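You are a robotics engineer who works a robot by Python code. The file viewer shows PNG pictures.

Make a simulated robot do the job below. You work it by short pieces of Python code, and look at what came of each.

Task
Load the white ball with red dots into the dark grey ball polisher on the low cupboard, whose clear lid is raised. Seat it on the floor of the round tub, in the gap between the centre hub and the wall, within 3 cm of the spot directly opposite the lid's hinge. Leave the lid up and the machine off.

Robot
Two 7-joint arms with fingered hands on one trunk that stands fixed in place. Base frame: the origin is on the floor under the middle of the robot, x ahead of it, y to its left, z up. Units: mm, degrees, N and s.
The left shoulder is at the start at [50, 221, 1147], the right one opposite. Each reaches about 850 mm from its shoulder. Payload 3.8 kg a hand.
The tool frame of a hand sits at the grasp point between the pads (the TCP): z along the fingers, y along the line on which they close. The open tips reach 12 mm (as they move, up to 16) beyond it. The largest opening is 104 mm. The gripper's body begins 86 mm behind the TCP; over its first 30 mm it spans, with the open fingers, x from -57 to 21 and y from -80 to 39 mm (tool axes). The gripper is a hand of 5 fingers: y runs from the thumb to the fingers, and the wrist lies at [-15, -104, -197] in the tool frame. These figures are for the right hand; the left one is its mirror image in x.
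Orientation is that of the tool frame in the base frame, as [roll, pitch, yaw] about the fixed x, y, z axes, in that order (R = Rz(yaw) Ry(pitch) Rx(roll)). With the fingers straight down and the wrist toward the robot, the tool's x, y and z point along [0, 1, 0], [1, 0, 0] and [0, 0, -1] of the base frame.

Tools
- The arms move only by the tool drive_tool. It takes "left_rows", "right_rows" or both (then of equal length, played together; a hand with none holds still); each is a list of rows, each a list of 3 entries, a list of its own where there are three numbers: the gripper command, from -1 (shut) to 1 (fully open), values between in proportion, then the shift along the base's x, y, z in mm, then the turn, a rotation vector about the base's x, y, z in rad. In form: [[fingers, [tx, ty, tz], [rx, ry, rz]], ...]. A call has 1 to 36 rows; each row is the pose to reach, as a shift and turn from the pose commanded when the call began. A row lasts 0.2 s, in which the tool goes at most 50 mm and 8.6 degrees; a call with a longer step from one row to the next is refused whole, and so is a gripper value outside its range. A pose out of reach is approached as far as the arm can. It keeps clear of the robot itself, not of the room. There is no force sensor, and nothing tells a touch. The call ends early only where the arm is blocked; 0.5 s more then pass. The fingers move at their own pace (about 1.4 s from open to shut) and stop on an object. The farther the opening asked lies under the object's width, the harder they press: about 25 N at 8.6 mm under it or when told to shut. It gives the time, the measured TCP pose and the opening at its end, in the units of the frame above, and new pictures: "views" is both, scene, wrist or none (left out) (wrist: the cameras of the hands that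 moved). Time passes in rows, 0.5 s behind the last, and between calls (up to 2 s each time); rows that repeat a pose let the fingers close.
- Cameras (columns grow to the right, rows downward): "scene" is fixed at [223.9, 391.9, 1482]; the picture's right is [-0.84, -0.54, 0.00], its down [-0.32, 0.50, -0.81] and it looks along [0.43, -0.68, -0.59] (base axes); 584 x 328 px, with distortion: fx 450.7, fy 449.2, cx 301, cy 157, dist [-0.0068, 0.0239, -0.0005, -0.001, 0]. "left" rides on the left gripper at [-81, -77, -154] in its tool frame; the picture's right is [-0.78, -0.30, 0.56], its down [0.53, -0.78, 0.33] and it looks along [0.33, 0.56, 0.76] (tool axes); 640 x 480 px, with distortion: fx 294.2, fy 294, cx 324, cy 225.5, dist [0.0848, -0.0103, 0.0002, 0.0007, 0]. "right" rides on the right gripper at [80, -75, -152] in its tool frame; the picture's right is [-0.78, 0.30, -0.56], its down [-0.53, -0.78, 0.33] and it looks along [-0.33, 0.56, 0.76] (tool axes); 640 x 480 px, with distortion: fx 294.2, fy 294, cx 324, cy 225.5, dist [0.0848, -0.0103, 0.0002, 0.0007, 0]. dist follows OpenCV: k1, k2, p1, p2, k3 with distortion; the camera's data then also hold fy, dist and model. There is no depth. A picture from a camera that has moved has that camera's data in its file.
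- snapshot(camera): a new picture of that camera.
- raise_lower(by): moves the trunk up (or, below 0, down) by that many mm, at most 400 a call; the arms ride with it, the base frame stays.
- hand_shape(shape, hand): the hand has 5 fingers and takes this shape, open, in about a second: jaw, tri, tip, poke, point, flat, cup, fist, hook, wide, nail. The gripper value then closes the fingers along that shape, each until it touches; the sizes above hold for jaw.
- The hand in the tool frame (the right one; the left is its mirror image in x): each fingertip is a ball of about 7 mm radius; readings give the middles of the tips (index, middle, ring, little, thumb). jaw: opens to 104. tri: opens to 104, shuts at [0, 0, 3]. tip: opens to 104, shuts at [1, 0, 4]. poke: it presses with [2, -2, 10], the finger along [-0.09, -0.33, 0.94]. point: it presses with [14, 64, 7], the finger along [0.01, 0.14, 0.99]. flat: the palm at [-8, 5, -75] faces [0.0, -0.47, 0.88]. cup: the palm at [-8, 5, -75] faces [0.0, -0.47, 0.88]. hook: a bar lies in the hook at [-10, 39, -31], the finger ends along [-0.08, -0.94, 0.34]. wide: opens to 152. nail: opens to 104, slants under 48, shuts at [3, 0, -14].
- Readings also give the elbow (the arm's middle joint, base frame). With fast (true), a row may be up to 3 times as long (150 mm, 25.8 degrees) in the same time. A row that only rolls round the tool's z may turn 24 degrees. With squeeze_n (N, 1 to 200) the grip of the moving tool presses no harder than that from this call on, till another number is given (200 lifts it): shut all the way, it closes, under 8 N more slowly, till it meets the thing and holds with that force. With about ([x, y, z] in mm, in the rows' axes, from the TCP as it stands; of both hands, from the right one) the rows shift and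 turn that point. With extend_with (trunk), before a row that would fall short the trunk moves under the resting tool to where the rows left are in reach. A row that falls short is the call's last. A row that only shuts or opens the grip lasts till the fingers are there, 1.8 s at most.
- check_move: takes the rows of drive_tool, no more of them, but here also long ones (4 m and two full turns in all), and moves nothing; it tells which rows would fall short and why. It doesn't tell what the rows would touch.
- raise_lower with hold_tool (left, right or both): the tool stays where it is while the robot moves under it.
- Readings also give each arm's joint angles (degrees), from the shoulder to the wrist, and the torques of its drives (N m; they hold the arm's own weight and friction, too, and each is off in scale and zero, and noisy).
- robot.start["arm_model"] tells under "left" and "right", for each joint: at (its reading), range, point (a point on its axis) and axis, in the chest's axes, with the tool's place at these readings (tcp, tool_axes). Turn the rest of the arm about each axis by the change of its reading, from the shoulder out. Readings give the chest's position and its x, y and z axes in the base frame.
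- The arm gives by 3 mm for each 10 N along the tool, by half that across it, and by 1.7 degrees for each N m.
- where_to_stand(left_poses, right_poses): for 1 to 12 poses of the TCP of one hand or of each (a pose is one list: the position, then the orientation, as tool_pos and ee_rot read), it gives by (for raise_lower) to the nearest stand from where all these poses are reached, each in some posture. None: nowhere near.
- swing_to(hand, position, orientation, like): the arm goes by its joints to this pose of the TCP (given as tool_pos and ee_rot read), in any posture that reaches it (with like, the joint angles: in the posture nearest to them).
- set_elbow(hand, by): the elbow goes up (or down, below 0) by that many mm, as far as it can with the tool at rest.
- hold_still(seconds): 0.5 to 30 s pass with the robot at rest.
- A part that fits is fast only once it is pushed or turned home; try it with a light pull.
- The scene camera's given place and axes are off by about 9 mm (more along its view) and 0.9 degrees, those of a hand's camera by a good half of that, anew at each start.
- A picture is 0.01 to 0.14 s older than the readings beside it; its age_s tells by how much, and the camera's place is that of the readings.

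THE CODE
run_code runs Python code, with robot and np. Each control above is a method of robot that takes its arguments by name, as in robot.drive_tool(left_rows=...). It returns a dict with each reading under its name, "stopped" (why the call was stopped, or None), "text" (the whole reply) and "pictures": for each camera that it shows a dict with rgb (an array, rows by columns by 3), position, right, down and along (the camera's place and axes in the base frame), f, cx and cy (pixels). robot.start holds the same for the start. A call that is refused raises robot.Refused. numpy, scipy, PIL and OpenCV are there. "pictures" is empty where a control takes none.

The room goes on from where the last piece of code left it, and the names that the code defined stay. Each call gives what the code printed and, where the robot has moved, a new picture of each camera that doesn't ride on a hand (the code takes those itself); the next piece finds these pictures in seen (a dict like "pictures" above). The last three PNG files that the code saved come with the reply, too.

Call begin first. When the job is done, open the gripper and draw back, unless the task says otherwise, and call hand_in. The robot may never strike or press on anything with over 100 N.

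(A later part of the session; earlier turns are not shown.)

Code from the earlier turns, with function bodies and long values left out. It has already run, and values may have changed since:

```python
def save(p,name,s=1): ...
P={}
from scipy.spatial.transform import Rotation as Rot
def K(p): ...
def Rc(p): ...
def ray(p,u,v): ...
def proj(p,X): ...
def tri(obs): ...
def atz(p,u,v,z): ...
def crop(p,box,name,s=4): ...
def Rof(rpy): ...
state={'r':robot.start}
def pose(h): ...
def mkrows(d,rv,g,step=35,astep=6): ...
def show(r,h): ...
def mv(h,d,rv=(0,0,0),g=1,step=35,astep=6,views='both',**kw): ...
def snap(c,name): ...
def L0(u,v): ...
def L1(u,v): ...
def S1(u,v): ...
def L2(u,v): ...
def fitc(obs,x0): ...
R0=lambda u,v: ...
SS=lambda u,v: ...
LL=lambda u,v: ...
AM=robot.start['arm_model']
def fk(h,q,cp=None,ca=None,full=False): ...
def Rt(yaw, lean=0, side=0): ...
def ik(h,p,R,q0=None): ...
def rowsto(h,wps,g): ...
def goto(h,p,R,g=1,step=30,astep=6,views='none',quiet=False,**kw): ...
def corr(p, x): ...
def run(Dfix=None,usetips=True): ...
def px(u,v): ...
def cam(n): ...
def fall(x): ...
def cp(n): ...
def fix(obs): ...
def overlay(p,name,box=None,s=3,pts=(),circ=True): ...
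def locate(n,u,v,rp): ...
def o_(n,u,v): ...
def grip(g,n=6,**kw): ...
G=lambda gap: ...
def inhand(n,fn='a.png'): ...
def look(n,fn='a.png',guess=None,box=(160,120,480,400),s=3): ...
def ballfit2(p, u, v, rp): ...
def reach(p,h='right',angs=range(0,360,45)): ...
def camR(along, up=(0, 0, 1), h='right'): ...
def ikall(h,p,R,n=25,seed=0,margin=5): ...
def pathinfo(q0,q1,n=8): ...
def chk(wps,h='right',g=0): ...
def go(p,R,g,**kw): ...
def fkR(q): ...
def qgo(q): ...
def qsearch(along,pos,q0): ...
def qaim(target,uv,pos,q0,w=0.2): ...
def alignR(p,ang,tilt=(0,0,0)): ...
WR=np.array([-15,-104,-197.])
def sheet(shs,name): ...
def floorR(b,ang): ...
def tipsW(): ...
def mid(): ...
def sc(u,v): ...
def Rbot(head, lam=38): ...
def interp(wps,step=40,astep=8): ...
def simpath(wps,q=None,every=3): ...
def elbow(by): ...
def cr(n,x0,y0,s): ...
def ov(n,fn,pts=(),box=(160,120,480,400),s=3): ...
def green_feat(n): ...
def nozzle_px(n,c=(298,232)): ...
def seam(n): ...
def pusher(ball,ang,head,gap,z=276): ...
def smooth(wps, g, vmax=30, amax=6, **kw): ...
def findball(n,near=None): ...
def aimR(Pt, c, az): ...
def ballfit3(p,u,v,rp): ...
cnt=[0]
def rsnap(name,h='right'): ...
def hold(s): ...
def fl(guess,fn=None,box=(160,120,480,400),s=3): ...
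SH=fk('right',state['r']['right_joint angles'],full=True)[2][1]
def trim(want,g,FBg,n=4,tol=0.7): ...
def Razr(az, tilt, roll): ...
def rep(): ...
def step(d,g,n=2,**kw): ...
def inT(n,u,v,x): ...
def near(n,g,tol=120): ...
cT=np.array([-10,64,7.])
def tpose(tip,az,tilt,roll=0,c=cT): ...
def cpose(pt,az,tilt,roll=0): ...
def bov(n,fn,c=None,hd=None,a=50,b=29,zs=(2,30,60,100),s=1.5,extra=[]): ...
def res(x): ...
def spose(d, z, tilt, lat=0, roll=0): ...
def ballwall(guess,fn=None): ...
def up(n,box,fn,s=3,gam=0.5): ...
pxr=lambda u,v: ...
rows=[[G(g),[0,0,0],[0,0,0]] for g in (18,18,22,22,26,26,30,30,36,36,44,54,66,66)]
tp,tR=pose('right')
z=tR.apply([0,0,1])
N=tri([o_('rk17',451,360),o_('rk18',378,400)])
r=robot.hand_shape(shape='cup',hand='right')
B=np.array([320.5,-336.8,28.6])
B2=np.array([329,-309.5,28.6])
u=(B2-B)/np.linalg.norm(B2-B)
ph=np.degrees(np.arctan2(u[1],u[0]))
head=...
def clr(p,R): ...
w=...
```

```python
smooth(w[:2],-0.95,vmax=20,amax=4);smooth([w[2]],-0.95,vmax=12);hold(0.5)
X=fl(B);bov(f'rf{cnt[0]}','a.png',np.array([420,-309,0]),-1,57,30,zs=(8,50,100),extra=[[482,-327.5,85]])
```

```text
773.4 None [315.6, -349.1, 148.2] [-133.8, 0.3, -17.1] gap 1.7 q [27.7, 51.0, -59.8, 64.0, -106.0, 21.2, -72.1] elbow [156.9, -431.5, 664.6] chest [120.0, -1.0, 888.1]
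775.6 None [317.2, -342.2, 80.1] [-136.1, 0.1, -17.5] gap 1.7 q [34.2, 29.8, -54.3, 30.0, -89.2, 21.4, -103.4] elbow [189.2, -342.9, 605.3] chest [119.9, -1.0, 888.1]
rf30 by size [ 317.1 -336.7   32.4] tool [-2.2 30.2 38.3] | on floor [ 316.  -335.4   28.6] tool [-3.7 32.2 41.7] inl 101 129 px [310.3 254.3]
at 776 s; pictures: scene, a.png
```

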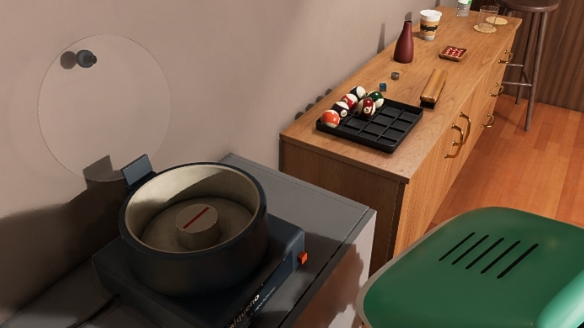

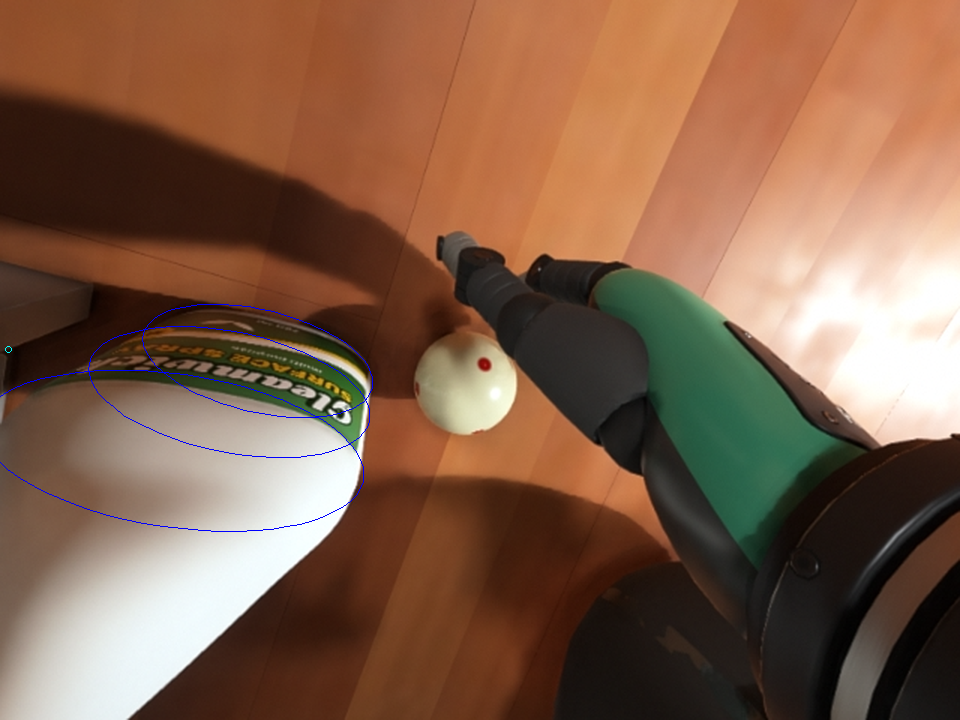

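```python
B=np.array([316.3,-335.7,28.6]);B2=B+u*28.5;print(B2)
smooth([cpose(B-u*44+[0,0,1],180+ph,45)],-0.95,vmax=3,amax=1)
smooth([cpose(B2-u*37.5+[0,0,1],180+ph,47)],-0.95,vmax=2.2,amax=1);hold(2)
X=fl(B2);bov(f'rf{cnt[0]}','a.png',np.array([420,-308,0]),-1,57,30,zs=(8,50,100),extra=[[482,-327.5,85]])
```

```text
[ 324.77245519 -308.48846746   28.6       ]
777.3 None [313.7, -339.2, 79.2] [-135.4, 0.1, -17.4] gap 1.7 q [33.6, 29.3, -53.0, 29.5, -87.4, 21.5, -106.4] elbow [184.5, -343.4, 603.7] chest [119.9, -1.0, 888.1]
781.5 None [323.5, -307.9, 82.2] [-132.8, 0.0, -17.4] gap 1.7 q [33.5, 29.7, -55.5, 34.3, -89.7, 20.7, -100.7] elbow [181.6, -344.9, 605.5] chest [119.9, -1.0, 888.1]
rf31 by size [ 331.1 -312.5   33.3] tool [ 7.3 39.3 30.6] | on floor [ 329.9 -310.8   28.6] tool [ 5.6 41.9 34.8] inl 97 105 px [309.6 237.1]
at 783 s; pictures: scene, a.png
```

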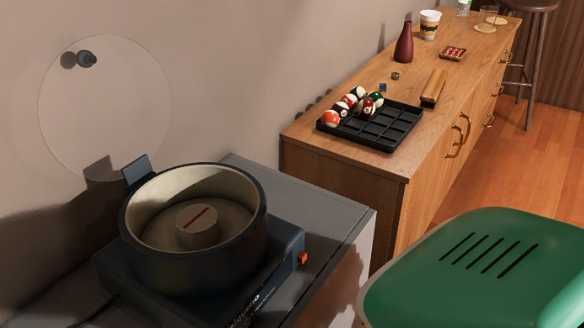

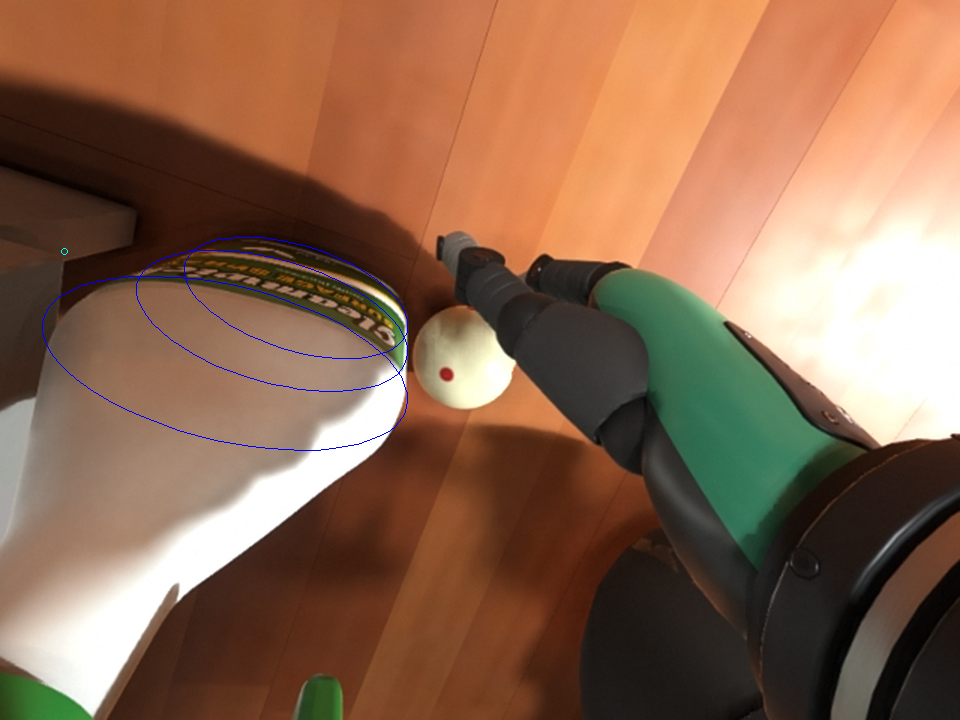

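```python
B=np.array([334.4,-308.5,28.6]);uu=np.array([np.cos(np.radians(-1)),np.sin(np.radians(-1)),0]);hv=np.array([-uu[1],uu[0],0]);AZ=179
cV2=np.array([0.,64,7.])
BC=np.array([420,-308.5,0]);BH=-1
tp,tR=pose('right')
w=[(tp-u*20+[0,0,6],tR),cpose([290,-365,60],225,47),spose(100,50,50),spose(90,16,58)]
for x in w+[spose(60,9,60),spose(45,30,68),spose(10,45,74)]: print(clr(*x),round(np.linalg.norm((x[0]+x[1].apply(WR))[:2]-[100,-180])))
print(chk(w+[spose(60,9,59),spose(50,9,59),spose(45,30,68),spose(10,45,74)]))
smooth(w,-0.95,vmax=10,amax=3.5);hold(0.5)
smooth([spose(80,10,59)],-0.95,vmax=3,amax=1);hold(1);rep()
X=fl([330,-311,28.6]);bov(f'rf{cnt[0]}','a.png',a=57,b=30,zs=(8,50,90),extra=[[482,-327.5,85]]);print(tipsW().round(1))
```

```text
([65, 64, 71, 58, 61, 64], 611) 280
([83, 74, 80, 97, 97, 87], 579) 252
([99, 92, 97, 118, 137, 111], 567) 160
([119, 117, 115, 140, 139, 128], 608) 142
([98, 98, 95, 123, 115, 101], 620) 157
([116, 106, 94, 130, 101, 103], 612) 144
([105, 90, 71, 116, 69, 82], 613) 152
True
789.9 None [301.6, -306.6, 74.8] [-122.3, -0.4, -90.9] gap 1.7 q [15.5, 12.4, -15.9, 37.2, -150.8, -0.5, -8.5] elbow [101.9, -274.5, 586.2] chest [119.5, 0.5, 890.6]
791.9 None [309.5, -308.8, 68.9] [-120.8, 0.0, -91.0] gap 1.7 q [21.0, 13.7, -26.4, 28.8, -147.4, -6.4, -2.3] elbow [132.3, -279.5, 582.2] chest [119.5, 0.5, 890.6]
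tcp [309.5, -308.5, 68.9] tipz [20.1 10.3 20.7 41.7 51.4] tips [[14, 57, 0], [-10, 64, 7], [-32, 56, 0], [-55, 41, -16], [54, 40, -34]] T [0.0, 3.31, 0.91, 0.95, -0.14, -0.36, 0.02] q4 28.9
rf32 by size [ 329.9 -316.    32.9] tool [ 5.3 20.5 34.6] | on floor [ 332.6 -314.2   28.6] tool [ 3.5 22.9 39.1] inl 122 140 px [301.5 258.5]
[[ 279.7 -321.6   20.1]
 [ 282.9 -298.1   10.3]
 [ 281.5 -276.1   20.7]
 [ 275.4 -252.9   41.7]
 [ 258.7 -361.9   51.4]]
at 793 s; pictures: scene, a.png
```

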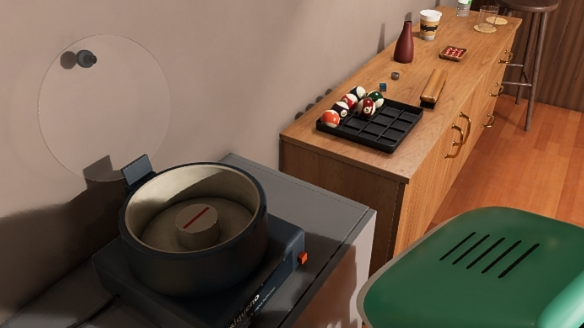

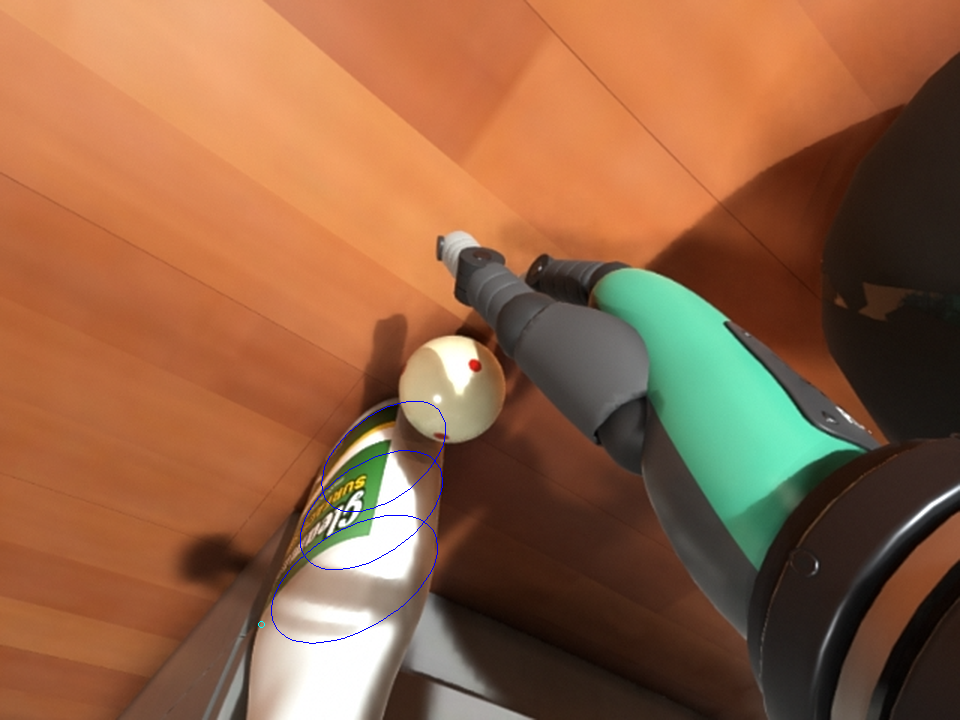

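```python
B=np.array([335.5,-310.5,28.6])
def look(guess_tool,fn=None):
    cnt[0]+=1;n=f'rf{cnt[0]}';rsnap(n);p=cp(n);tp,tR=P[n]['tool'];g=tp+tR.apply(guess_tool)
    uv=proj(p,g)[0];rp=294*28.6/np.dot(g-p['position'],p['along'])
    b,k,m=ballfit3(p,uv[0],uv[1],rp);o,d=ray(p,b[0],b[1]);X=o+d*28.6/np.sin(b[2]);bt=tR.inv().apply(X-tp)
    print(n,'ball',X.round(1),'tool',bt.round(1),'px',b[:2].round(1),k,m,'mid tip',tipsW()[1].round(1),'T',state['r']['right_joint torques'][4:],'rot',state['r']['right_ee_rot'])
    if fn: bov(n,fn,a=57,b=30,zs=(8,90))
    return bt
smooth([spose(62,9.3,59)],-0.95,vmax=1.6,amax=1);hold(1);bt=look([0,31,22],'a.png')
for i in range(3):
    step(uu*3.5,-0.95,n=4);hold(0.5);bt=look(bt,'b.png' if i==1 else 'c.png')
```

```text
796.1 None [331.0, -310.2, 65.6] [-120.8, 0.1, -91.0] gap 1.7 q [26.2, 13.6, -32.8, 23.1, -146.5, -7.6, 2.6] elbow [152.9, -275.2, 582.2] chest [119.5, 0.4, 890.6]
rf33 ball [ 333.3 -313.7   33.1] tool [ 2.2 27.2 20.1] px [316.8 248.7] 92 105 mid tip [ 304.4 -299.9    7. ] T [-0.12, -0.39, 0.01] rot [-120.8, 0.1, -90.9]
rf34 ball [ 335.5 -313.4   34. ] tool [ 1.1 27.6 19.4] px [318.5 248.8] 89 104 mid tip [ 307.1 -299.6    8.3] T [-0.16, -0.37, 0.01] rot [-120.8, 0.1, -90.9]
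rf35 ball [ 337.1 -310.5   33.3] tool [-0.9 29.6 17.2] px [322.9 247.3] 81 99 mid tip [ 308.5 -301.9    8.2] T [-0.16, -0.8, 0.02] rot [-120.9, 0.0, -90.8]
rf36 ball [ 341.8 -311.5   35. ] tool [-1.8 28.8 18.2] px [322.7 249. ] 81 101 mid tip [ 313.8 -300.4    8.6] T [-0.14, -0.8, 0.0] rot [-121.0, 0.0, -91.0]
at 802 s; pictures: scene, a.png, b.png, c.png
```

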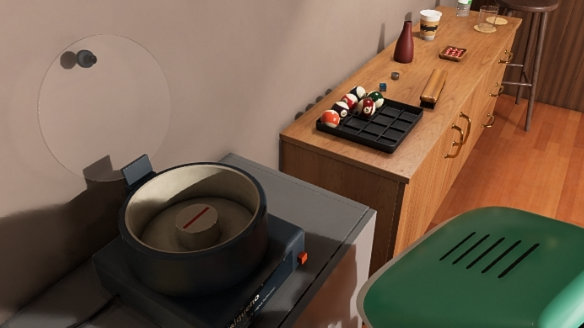

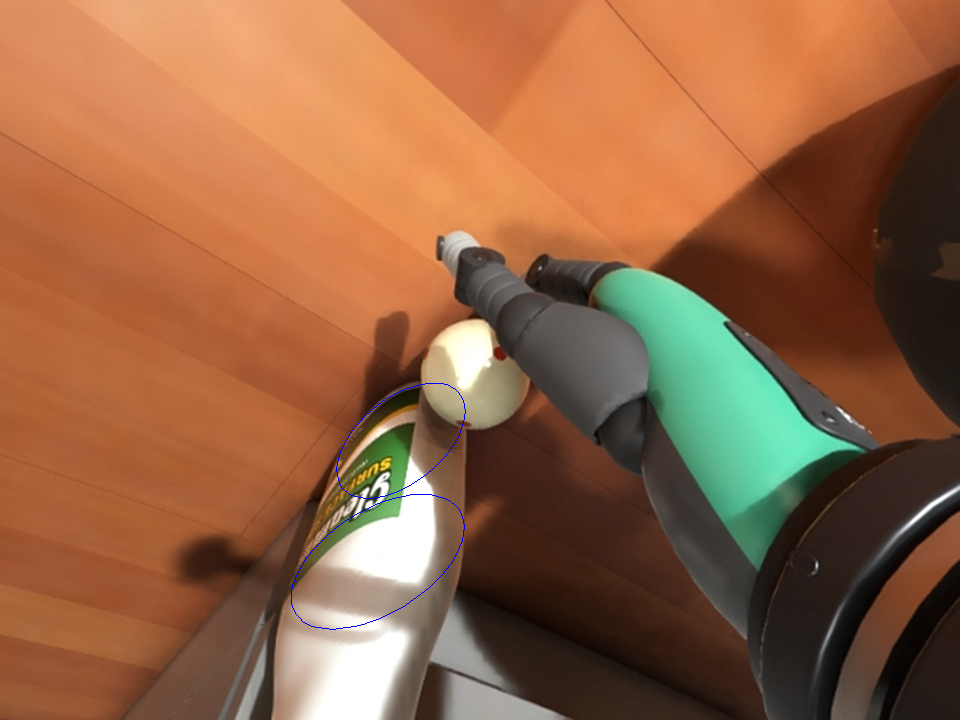

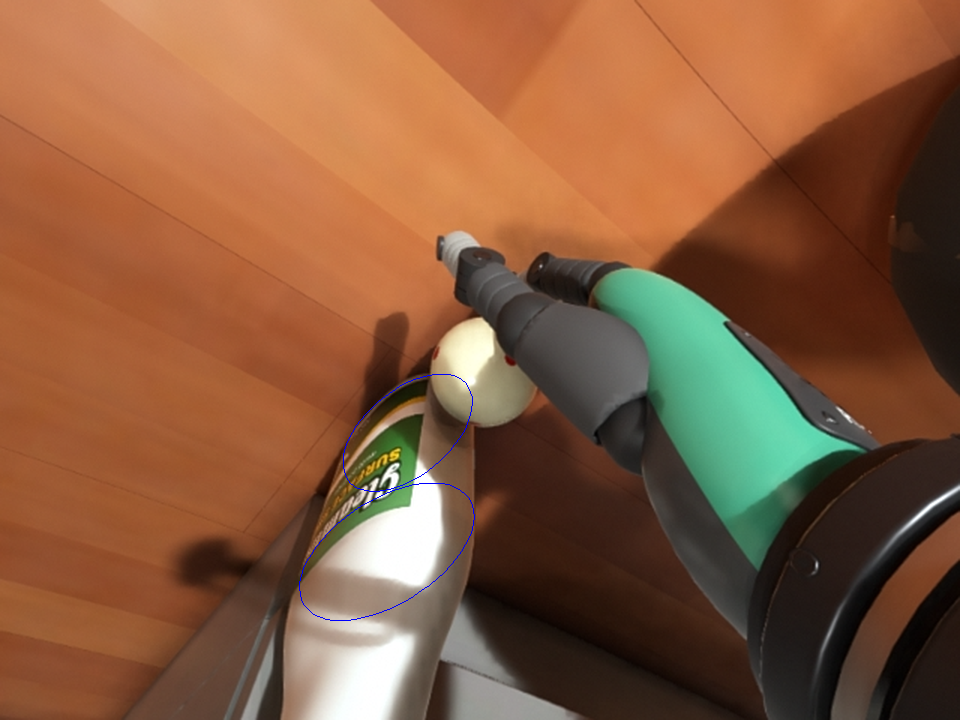

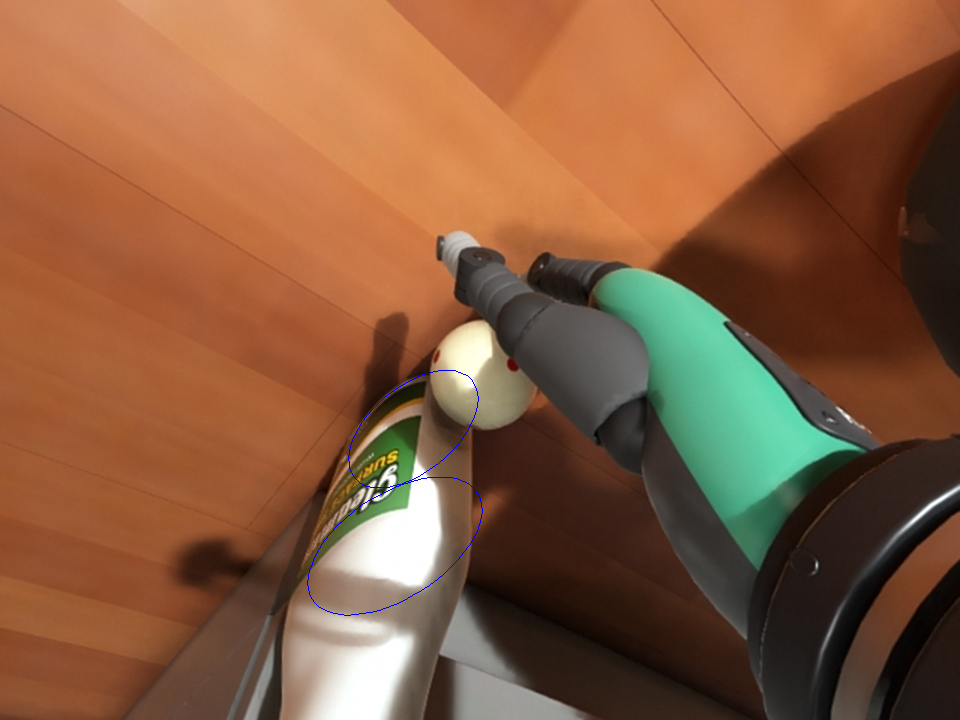

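```python
for i,fn in enumerate(['a.png','b.png','c.png']):
    step(uu*3,-0.95,n=4);hold(0.5);bt=look(bt,fn)
    if state['r']['right_joint torques'][5]<-1.9: break
```

```text
rf37 ball [ 344.  -312.7   33.3] tool [ 1.6 28.6 17.6] px [319.7 246.8] 86 102 mid tip [ 318.7 -301.5    8.3] T [-0.18, -0.75, -0.01] rot [-120.9, 0.1, -90.9]
rf38 ball [ 347.  -311.4   33.6] tool [-2.  28.9 16.6] px [324.  248.5] 78 99 mid tip [ 319.4 -300.7    7.8] T [-0.15, -0.87, -0.02] rot [-121.0, 0.1, -90.8]
rf39 ball [ 348.8 -307.9   34. ] tool [-2.8 29.1 16.5] px [325.  248.7] 81 98 mid tip [ 321.2 -298.9    8.5] T [-0.14, -0.92, -0.01] rot [-120.9, 0.1, -90.8]
at 808 s; pictures: scene, a.png, b.png, c.png
```

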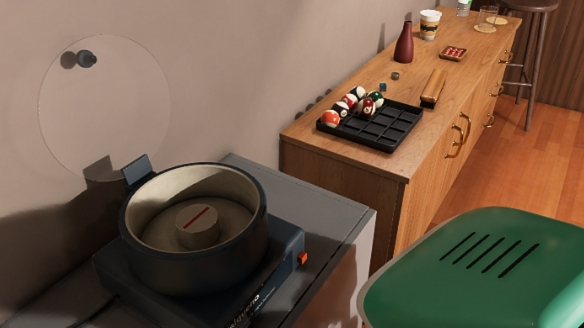

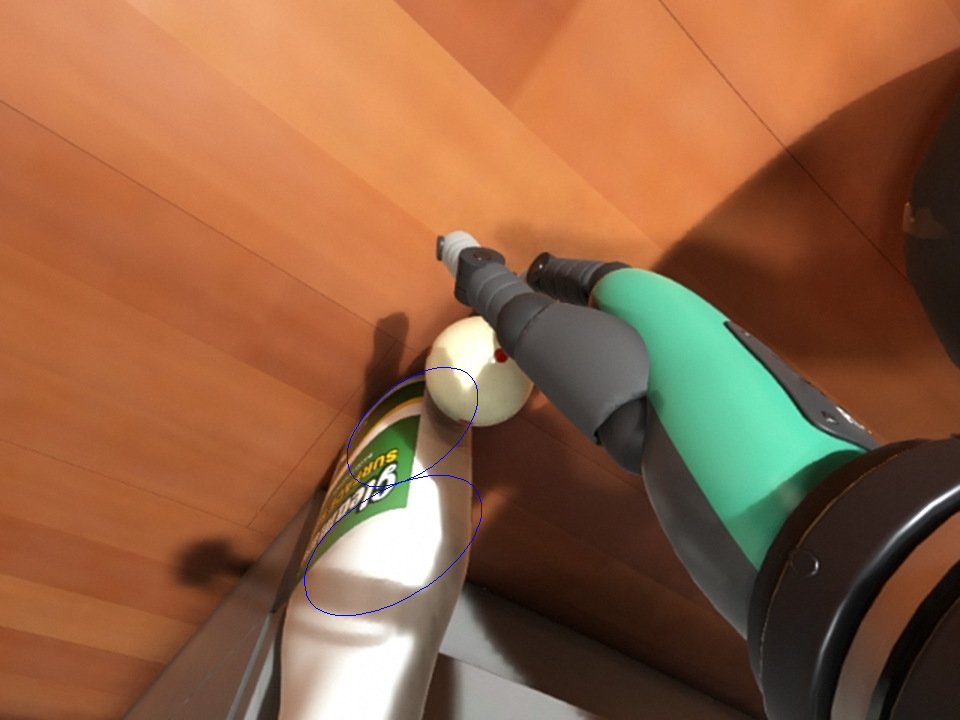

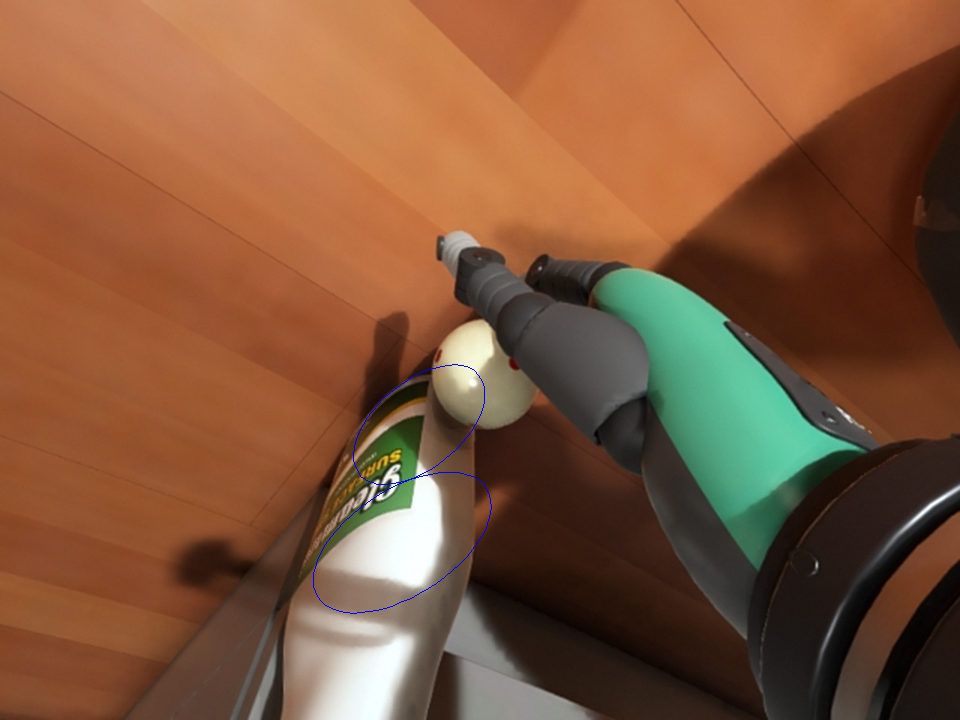

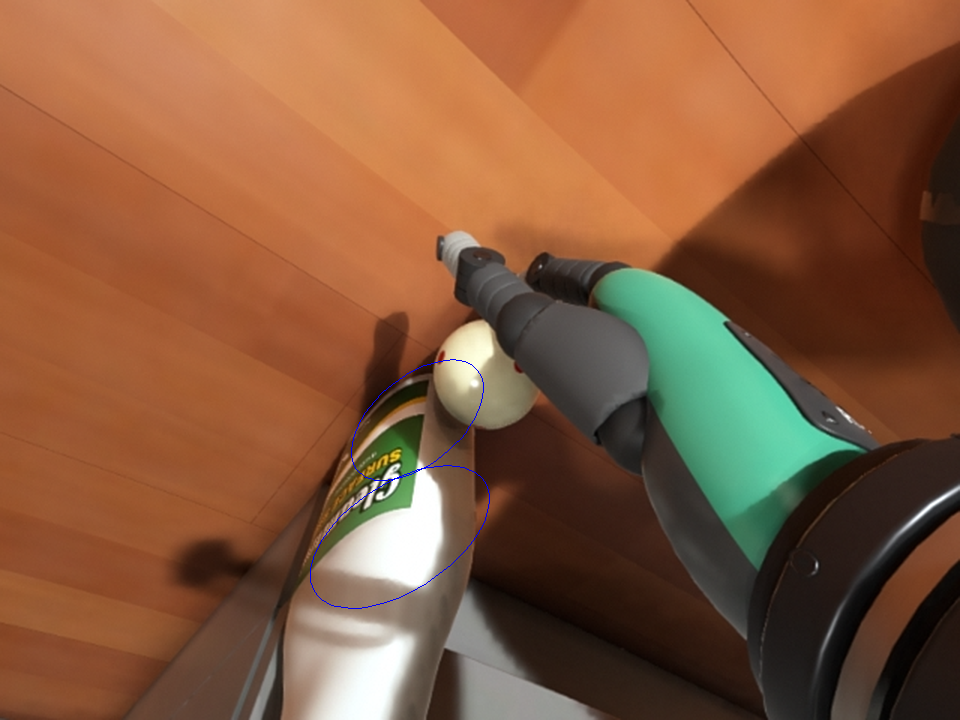

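```python
def rel(d,dt=0,n=4,g=-0.95,c=None,ease=False):
    # shift the middle tip by d, and tilt by dt (deg, + = flatter) about it
    tp,tR=pose('right');ab=tR.apply(cT if c is None else c);ax=tR.apply([1,0,0])*np.radians(dt)
    fs=(np.arange(n)+1)/n
    if ease: fs=(1-np.cos(np.pi*fs))/2
    r=robot.drive_tool(right_rows=[[g,list(map(float,np.array(d)*f)),list(map(float,ax*f))] for f in fs],about=list(map(float,ab)),views='none');state['r']=r
    if r['stopped']: print('STOPPED',r['stopped'])
    return r
print((Rot.from_rotvec(Razr(179,59,0).apply([1,0,0])*np.radians(5))*Razr(179,59,0)*Razr(179,64,0).inv()).magnitude())
for i,fn in enumerate(['a.png','b.png','c.png']):
    rel(uu*3,-1);hold(0.5);bt=look(bt,fn)
    if state['r']['right_joint torques'][5]<-1.7: break
```

```text
1.3597399555105182e-16
rf40 ball [ 349.5 -318.    35.2] tool [ 3.3 27.8 14.1] px [320.2 245.3] 88 99 mid tip [ 324.1 -302.5    7.6] T [-0.23, -1.35, -0.11] rot [-122.1, -0.2, -90.8]
rf41 ball [ 426.2 -318.    72.4] tool [  3.5 -41.8  52.7] px [261.8 338.1] 9 30 mid tip [ 329.6 -303.8    6.4] T [-0.15, -0.32, 0.01] rot [-122.9, -0.3, -90.8]
rf42 ball [ 457.3 -295.8   41.2] tool [-20.4 -31.5  93.6] px [270.8 339.6] 39 79 mid tip [ 332.5 -303.4    7.8] T [-0.12, -0.24, 0.03] rot [-123.6, -0.2, -90.9]
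at 814 s; pictures: scene, a.png, b.png, c.png
```

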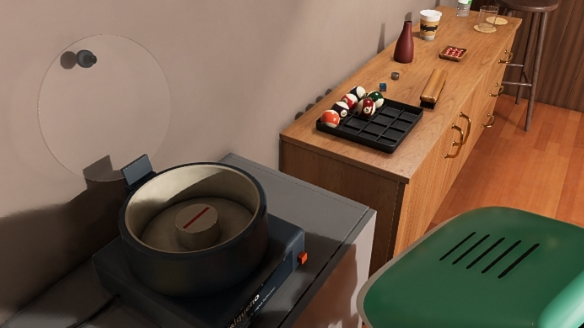

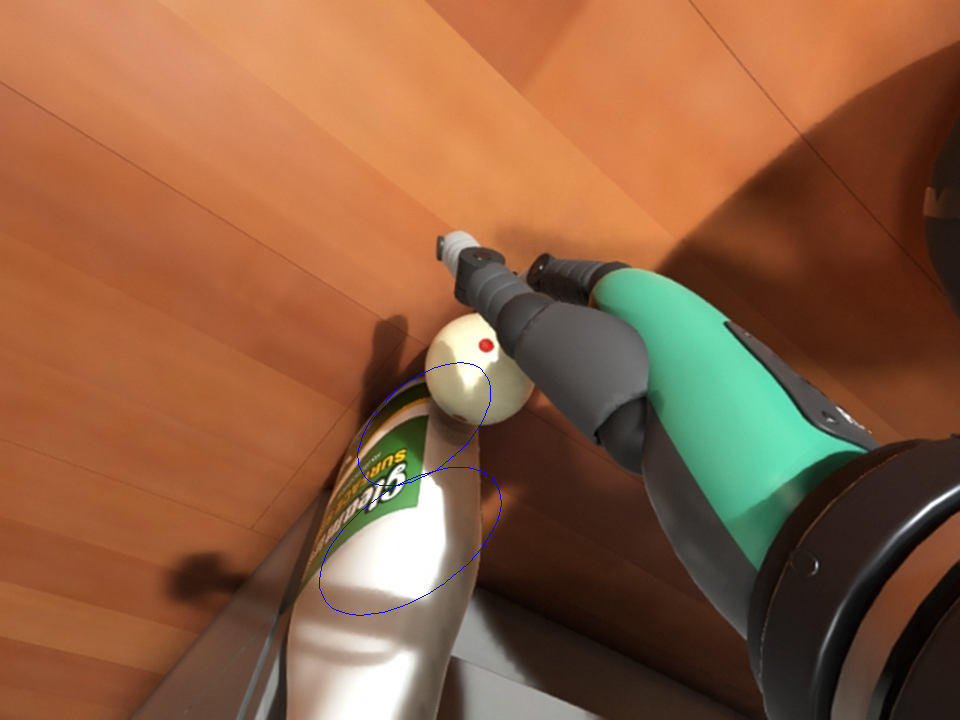

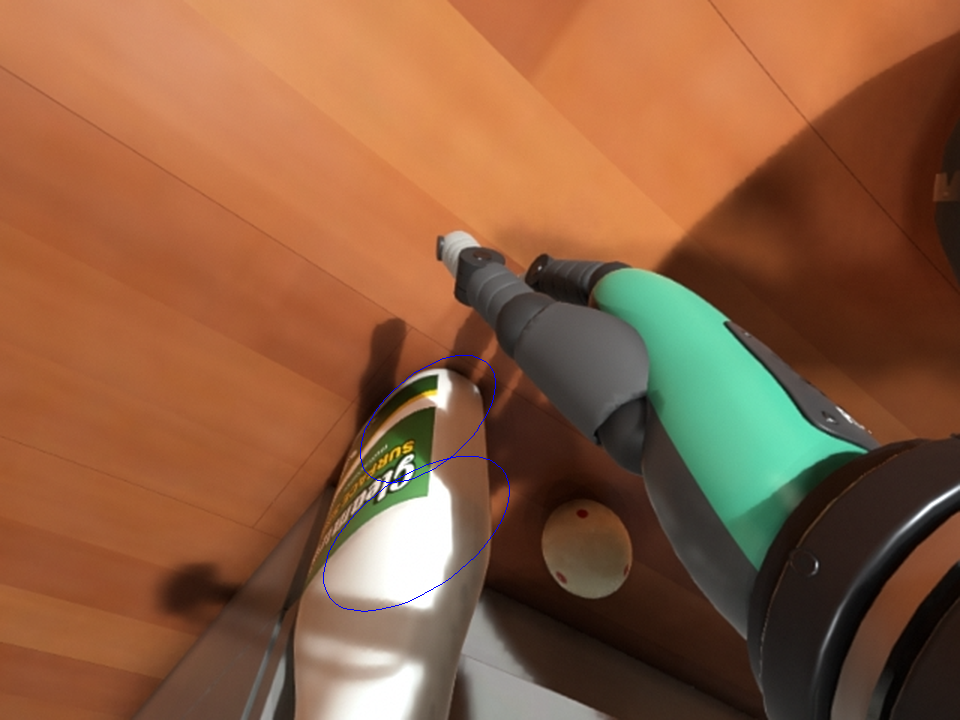

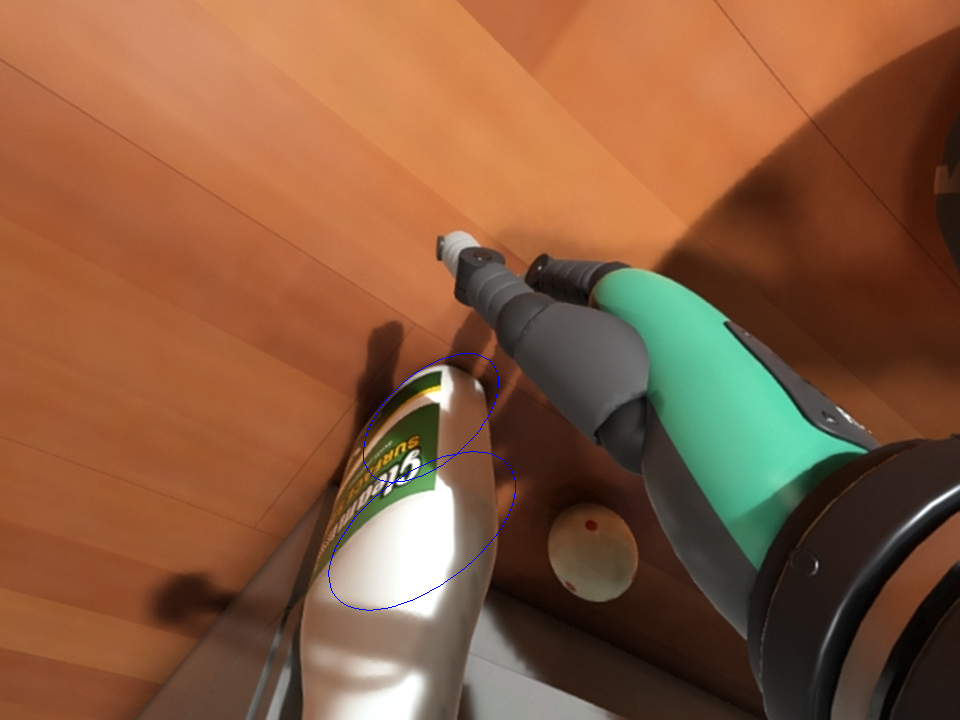

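```python
print(atz(*o_('rf41',587,549),28.6),atz(*o_('rf42',592,552),28.6))
rel(-uu*25+[0,0,15],0,n=6);hold(1)
rsnap('rk20');print(findball('rk20'));save(P['rk20'],'a.png',1.5)
```

```text
[ 429.37599099 -166.66161273   28.6       ] [ 431.93998087 -162.64698717   28.6       ]
[]
at 817 s; pictures: scene, a.png
```

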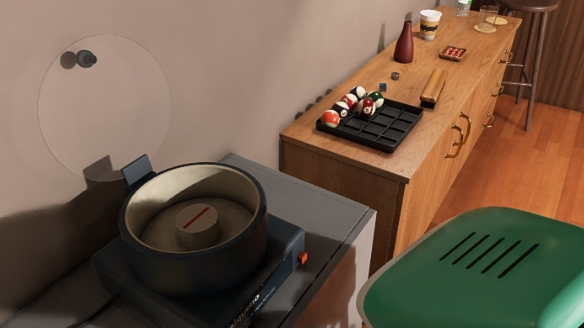

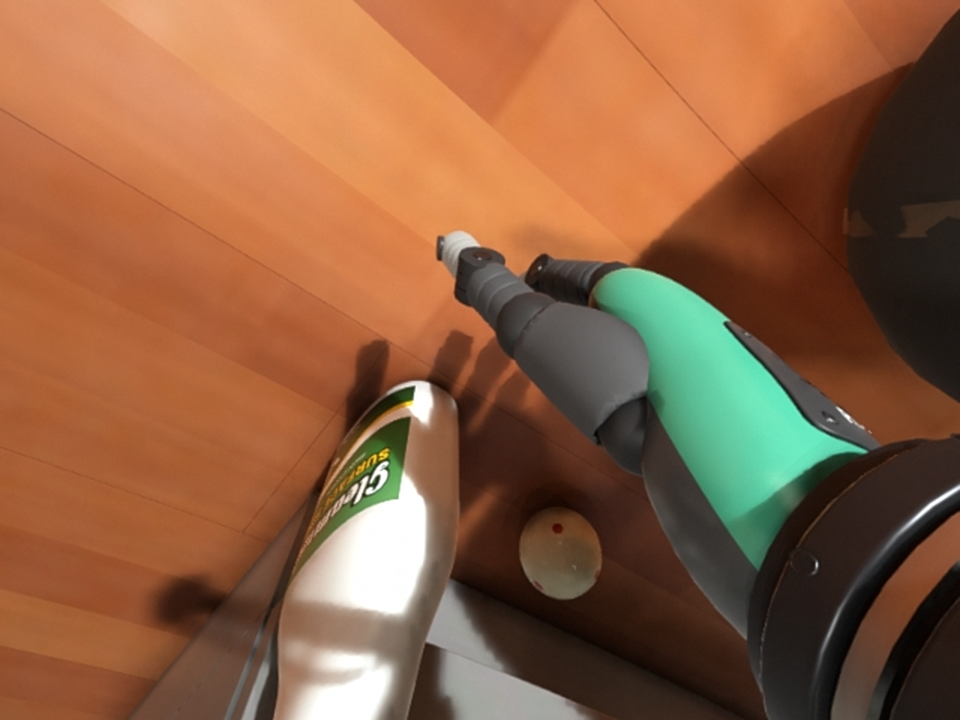

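```python
print(atz(*o_('rk20',560,552),28.6))
def apose(pt,az=180,c=cT):
    R=aimR(pt,c,az);return np.array(pt,float)-R.apply(c),R
head=np.array([[368,-312,260],[368,-312,270],[378,-312,205],[376,-312,240],[410,-301,272],[450,-301,272],[430,-296,220],[430,-282,100],[400,-285,100]],float)
w=[cpose([300,-300,110],179,56),cpose([340,-170,130],180,56),apose([440,-146,110]),apose([460,-146,75]),apose([470,-146,53]),apose([440,-152,43]),apose([375,-166,40])]
for x in w: print(clr(*x),x[1].as_euler('xyz',degrees=True).round(1),round(np.linalg.norm((x[0]+x[1].apply(WR))[:2]-[100,-180])))
print(chk(w));simpath(w,every=3)
for y in (-190,-215,-240):
    print(y,chk([([400,-305,350],Rbot(0)),([400,y,350],Rbot(-45)),([415,y,350],Rbot(-90)),([430,y,256],Rbot(-90))]))
```

```text
[ 432.73305761 -161.34046016   28.6       ]
([123, 95, 77, 117, 110, 85], 515) [-124.    0.  -91.] 162
([169, 145, 132, 91, 102, 100], 503) [-124.    0.  -90.] 167
([117, 101, 106, 29, 73, 74], 551) [-119.4    4.   -82.9] 247
([98, 93, 100, 15, 60, 82], 590) [-119.     3.8  -83.1] 265
([90, 94, 102, 21, 62, 76], 614) [-119.     3.7  -83.2] 275
([92, 96, 105, 22, 55, 67], 613) [-121.1    3.7  -83.8] 254
([95, 97, 106, 26, 58, 69], 596) [-125.3    3.5  -85.1] 207
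right hand would fall short: row 2, 3, 4, 5, 6, 7 (row 2: the arm would meet the robot's body; short by 134.0 mm and 1.0 degrees; another posture of the arm reaches the last pose; with extend_with the robot looks for a place from which the rows are in reach)
False
[ 340. -268.  172.] [   5  -23   33   81 -164   33  -51] 0.3 elbow [  56. -121.  612.] wrist [ 235. -250.  367.] cam [ 255. -346.  317.]
[ 350. -235.  177.] [   3  -23   28   82 -164   31  -48] 8.6 elbow [  49. -119.  615.] wrist [ 240. -229.  370.] cam [ 262. -323.  319.]
[ 360. -203.  182.] [   1  -23   23   82 -164   29  -46] 17.3 elbow [  41. -117.  620.] wrist [ 239. -203.  370.] cam [ 265. -295.  317.]
[ 370. -170.  187.] [   1  -23   19   81 -164   27  -44] 26.2 elbow [  42. -115.  620.] wrist [ 247. -180.  370.] cam [ 276. -270.  315.]
[ 402. -166.  181.] [   7  -23   21   77 -164   28  -47] 22.0 elbow [  69. -116.  609.] wrist [ 280. -179.  365.] cam [ 314. -268.  310.]
[ 435. -161.  175.] [  13  -23   24   71 -164   29  -51] 17.6 elbow [  96. -118.  602.] wrist [ 305. -177.  354.] cam [ 342. -264.  298.]
[ 467. -157.  168.] [  20  -23   29   65 -164   29  -55] 13.2 elbow [ 128. -120.  596.] wrist [ 334. -182.  346.] cam [ 372. -268.  290.]
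[ 486. -157.  134.] [  34  -22   44   46 -164   21  -68] 8.0 elbow [ 190. -130.  593.] wrist [ 361. -176.  315.] cam [ 399. -263.  262.]
[ 496. -157.  112.] [  41  -16   46   28 -164   13  -68] 2.5 elbow [ 225. -161.  592.] wrist [ 368. -165.  295.] cam [ 404. -253.  240.]
[ 468. -163.  101.] [  39  -16   46   30 -164   13  -68] 2.9 elbow [ 215. -161.  589.] wrist [ 355. -174.  292.] cam [ 389. -263.  238.]
[ 438. -170.   98.] [  34  -19   47   37 -164   17  -69] 5.4 elbow [ 190. -146.  589.] wrist [ 325. -175.  290.] cam [ 357. -263.  233.]
[ 407. -177.   96.] [  30  -20   47   43 -164   19  -69] 7.0 elbow [ 170. -141.  588.] wrist [ 303. -191.  291.] cam [ 333. -281.  237.]
right hand would fall short: row 2, 3, 4 (row 2: the arm would meet the robot's body; short by 33.0 mm and 14.0 degrees; another posture of the arm reaches the last pose; with extend_with the robot looks for a place from which the rows are in reach)
-190 False
right hand would fall short: row 2, 3, 4 (row 2: the arm would meet the robot's body; short by 21.0 mm and 11.0 degrees; another posture of the arm reaches the last pose; with extend_with the robot looks for a place from which the rows are in reach)
-215 False
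right hand would fall short: row 2, 3, 4 (row 2: the arm would meet the robot's body; short by 11.0 mm and 7.0 degrees; another posture of the arm reaches the last pose; with extend_with the robot looks for a place from which the rows are in reach)
-240 False
at 817 s; pictures: scene
```

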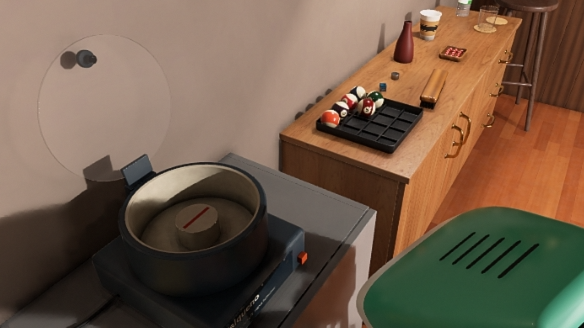

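```python
print(AM['right']['range']);print(state['r']['right_joint angles'],state['r']['right_elbow'])
rng_=np.random.default_rng(0)
def family(p,R,n=60):
    rg=np.array(AM['right']['range']);out=[]
    for i in range(n):
        q0=np.array([rng_.uniform(-30,70),rng_.uniform(0,70),rng_.uniform(-120,120),rng_.uniform(20,90),rng_.uniform(-160,160),rng_.uniform(-60,60),rng_.uniform(-100,100)])
        q,e=ik('right',np.array(p,float),R,q0)
        if e<0.6:
            a,b,pts=fk('right',q,full=True);out.append((q,pts[3].round(),int(np.min(np.minimum(q-rg[:,0],rg[:,1]-q)))))
    out.sort(key=lambda x:x[0][2]);last=None
    for q,el,mg in out:
        if last is None or np.abs(q-last).max()>22: print('    ',q.astype(int),el,mg);last=q
for nm,(p,R) in {'pull0':apose([470,-146,53]),'pull1':apose([375,-166,40]),'bot-90':([430,-215,256],Rbot(-90)),'bot-60':([425,-215,256],Rbot(-60)),'scoop0':apose([365,-220,11]),'scoop1':cpose([412,-230,45],180,74)}.items():
    print(nm);family(p,R,40)
```

```text
[[-66.0, 170.0], [-23.0, 147.0], [-147.0, 147.0], [2.0, 144.0], [-164.0, 164.0], [-115.0, 115.0], [-172.0, 172.0]]
[17.0, 11.6, -10.6, 40.7, -152.4, 7.0, -11.3] [113.3, -273.6, 583.7]
pull0
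     [  55   10 -102   30  -11  -13  -72] [ 268. -243.  601.] 28
     [ 49  10 -78  30 -10 -12 -97] [ 251. -243.  594.] 28
     [  44    8  -58   30   -7  -12 -121] [ 236. -236.  589.] 28
     [  38    1  -24   30    1  -11 -162] [ 217. -214.  584.] 10
     [ 40 -15  37  30  11 -13 125] [ 223. -162.  591.] 8
     [ 47 -20  73  30  11 -15  91] [ 241. -147.  600.] 3
     [ 57 -20 107  30   7 -16  62] [ 271. -147.  611.] 3
pull1
     [  65   10 -147   45   -6  -22  -32] [ 296. -256.  616.] 0
     [  55   18 -113   45   -8  -21  -65] [ 260. -285.  604.] 34
     [  40   19  -77   45   -6  -19 -100] [ 206. -288.  589.] 42
     [  33   16  -55   45   -4  -19 -123] [ 182. -278.  584.] 39
     [ 32 -23  53  45   8 -21 113] [ 177. -128.  593.] 0
     [ 60 -23 127  45   3 -23  49] [ 274. -128.  619.] 0
bot-90
     [  90   12 -147   86 -158   85  -66] [ 389. -266.  701.] 0
     [  85   18 -139   86   15  -87  108] [ 371. -292.  686.] 8
     [  63   31 -106   86  -10  -88   87] [ 288. -347.  642.] 27
     [ 30  27 -60  86 -38 -77  63] [ 165. -330.  598.] 38
     [  19   19  -43   86  130   69 -126] [ 117. -297.  589.] 34
     [ 19  19 -43  86 -50 -68  54] [ 117. -297.  589.] 42
     [  19   19  -42   86  130   68 -126] [ 117. -297.  589.] 34
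     [ 17  17 -40  86 -52 -67  53] [ 108. -288.  588.] 40
     [  13   12  -32   86  123   62 -131] [  89. -266.  588.] 35
     [  8   2 -21  86 -66 -54  43] [  66. -220.  590.] 25
     [   5  -10   -9   86  104   43 -142] [  55. -165.  599.] 13
     [  5 -13  -7  86 -78 -40  37] [  57. -151.  602.] 10
     [   4  -23    3   86   92   31 -144] [  59. -108.  616.] 0
     [  4 -23   3  86 -88 -31  36] [  59. -108.  616.] 0
     [   4  -23    3   86   92   31 -144] [  59. -108.  616.] 0
     [  4 -23   3  86 -88 -31  36] [  59. -108.  616.] 0
     [   4  -23    3   86   92   31 -144] [  59. -108.  616.] 0
bot-60
     [  61   42 -110   93  148   70 -103] [ 263. -395.  662.] 16
     [ 49  44 -93  93 -38 -65  69] [ 224. -402.  651.] 50
     [  35   43  -75   93  136   59 -118] [ 178. -399.  638.] 28
     [ 15  34 -47  93 -53 -47  48] [ 104. -366.  620.] 51
     [   3   19  -26   93  120   33 -146] [  46. -303.  610.] 26
     [  2  19 -25  93 -60 -33  34] [  42. -304.  612.] 42
     [ -3  -2  -6  93 -58 -16   9] [  16. -207.  611.] 21
     [ -4 -11   2  93 -43  -9 -15] [  14. -166.  618.] 12
     [ -3 -15   5  93 -25  -7 -38] [  21. -148.  619.] 8
     [ -3 -17   7  93 164   6 132] [  22. -139.  621.] 0
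     [ -3 -18   7  93 -10  -6 -55] [  23. -134.  622.] 5
     [ -3 -17   7  93 164   6 132] [  22. -139.  621.] 0
     [ -3 -18   8  93  -8  -6 -58] [  23. -134.  622.] 5
     [ -3 -21  10  93  15  -6 -83] [  25. -121.  626.] 2
scoop0
     [  54    6 -147   22  -11  -12  -24] [ 246. -235.  592.] 0
     [ 46  11 -99  22 -15 -10 -67] [ 226. -248.  587.] 20
     [ 42  11 -77  22 -14  -9 -90] [ 217. -248.  585.] 20
     [ 35  -6  31  22  14  -9 134] [ 200. -205.  581.] 17
     [  35   -6   33   21 -164    9  -50] [ 200. -206.  581.] 0
     [ 37  -9  48  22  15 -10 115] [ 205. -197.  582.] 14
     [  37   -9   51   22 -164   10  -68] [ 204. -198.  582.] 0
     [ 44 -12  85  22  13 -12  81] [ 223. -189.  587.] 11
     [ 54  -7 142  22   3 -13  34] [ 247. -203.  593.] 5
scoop1
     [  47   13 -113   27  -48  -34  -23] [ 224. -260.  588.] 25
     [ 38  14 -76  27 -77 -27 -30] [ 197. -263.  583.] 25
     [ 36  13 -71  27  99  26 150] [ 190. -259.  581.] 22
     [ 34  12 -63  27 -89 -24 -31] [ 183. -256.  580.] 25
     [ 33  11 -54  27  83  22 150] [ 182. -253.  580.] 22
     [  32   11  -51   27 -101  -21  -30] [ 178. -254.  580.] 25
     [ 31  10 -46  28  74  20 150] [ 175. -250.  579.] 22
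     [  30    8  -37   27 -117  -19  -27] [ 173. -244.  578.] 25
     [ 29   8 -34  28  59  18 153] [ 169. -245.  578.] 19
     [  28    6  -29   27 -129  -17  -24] [ 165. -237.  577.] 25
     [ 27   5 -21  28  41  16 160] [ 162. -235.  577.] 12
     [  28    5  -21   27 -141  -16  -19] [ 167. -235.  577.] 23
     [ 27   4 -20  27  38  16 161] [ 162. -231.  577.] 11
     [  27    3  -14   27 -152  -15  -14] [ 163. -229.  577.] 12
     [ 27   1  -6  27  14  14 172] [ 164. -223.  577.] 0
     [  27   -3   10   27  -18   14 -172] [ 163. -210.  577.] 0
     [ 27  -3  12  27 160 -14   9] [ 163. -211.  577.] 4
     [  27   -5   18   27  -33   15 -166] [ 162. -204.  577.] 6
     [ 28  -7  28  27 133 -17  20] [ 166. -199.  578.] 16
     [ 31 -11  45  27 110 -20  26] [ 176. -185.  580.] 12
     [  32  -12   51   27  -77   21 -152] [ 178. -182.  580.] 11
     [ 34 -13  63  27  91 -24  28] [ 183. -181.  581.] 10
     [ 40 -15  87  27  69 -29  26] [ 202. -174.  584.] 8
     [ 48 -13 121  27  44 -35  19] [ 225. -180.  588.] 10
at 817 s; pictures: none, as the robot has not moved
```

```python
smooth([cpose([305,-290,60],180,60)],-0.95,vmax=10,amax=2)
r=robot.set_elbow(hand='right',by=25);state['r']=r;print(r['stopped'],r['right_joint angles'],r['right_elbow'],r['right_tool_pos'])
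w=[cpose([330,-230,65],180,60),apose([365,-165,80]),apose([440,-146,80]),apose([460,-146,74]),apose([470,-146,53]),apose([440,-152,43]),apose([375,-166,40])]
for x in w: print(clr(*x))
print(chk(w));simpath(w,every=3)
```

```text
818.7 None [330.7, -290.7, 117.5] [-120.0, 0.1, -90.0] gap 1.7 q [5.3, 6.8, -0.4, 59.1, -158.2, 11.2, -15.9] elbow [53.7, -254.2, 598.5] chest [119.4, 0.4, 891.0]
None [5.3, 6.7, -0.4, 59.1, -158.3, 11.2, -15.9] [53.7, -254.2, 598.5] [330.9, -290.6, 117.5]
([118, 105, 101, 76, 85, 79], 563)
([111, 100, 109, 29, 65, 79], 555)
([105, 97, 104, 20, 60, 81], 579)
([97, 93, 100, 15, 60, 82], 591)
([90, 94, 102, 21, 62, 76], 614)
([92, 96, 105, 22, 55, 67], 613)
([95, 97, 106, 26, 58, 69], 596)
right hand would fall short: row 1, 2, 3, 4, 5, 6, 7 (row 1: the arm would meet the robot's body; short by 32.0 mm and 0.0 degrees; another posture of the arm reaches the last pose; with extend_with the robot looks for a place from which the rows are in reach)
False
[ 377. -203.  130.] [  15  -23   34   63 -164   24  -57] 1.6 elbow [ 102. -122.  599.] wrist [ 264. -197.  322.] cam [ 292. -289.  270.]
[ 397. -176.  136.] [  17  -23   33   63 -164   28  -58] 12.7 elbow [ 112. -121.  598.] wrist [ 287. -193.  328.] cam [ 319. -280.  270.]
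[ 432. -166.  137.] [  22  -23   35   58 -164   26  -60] 11.5 elbow [ 136. -122.  595.] wrist [ 311. -183.  323.] cam [ 346. -270.  266.]
[ 468. -157.  138.] [  28  -23   39   52 -164   23  -64] 9.7 elbow [ 163. -124.  594.] wrist [ 337. -175.  319.] cam [ 374. -262.  264.]
[ 486. -157.  133.] [  34  -22   44   45 -164   21  -68] 7.7 elbow [ 191. -130.  594.] wrist [ 358. -171.  314.] cam [ 397. -258.  258.]
[ 496. -157.  112.] [  42  -15   46   27 -164   12  -68] 2.2 elbow [ 230. -166.  593.] wrist [ 375. -172.  297.] cam [ 411. -260.  244.]
[ 468. -163.  101.] [  39  -16   46   29 -164   13  -68] 2.7 elbow [ 215. -161.  590.] wrist [ 352. -170.  291.] cam [ 386. -258.  236.]
[ 438. -170.   98.] [  34  -18   47   37 -164   17  -69] 5.3 elbow [ 190. -151.  588.] wrist [ 325. -185.  290.] cam [ 357. -274.  235.]
[ 407. -177.   96.] [  30  -20   47   42 -164   19  -69] 6.9 elbow [ 170. -141.  589.] wrist [ 301. -187.  290.] cam [ 330. -276.  234.]
at 819 s; pictures: scene
```

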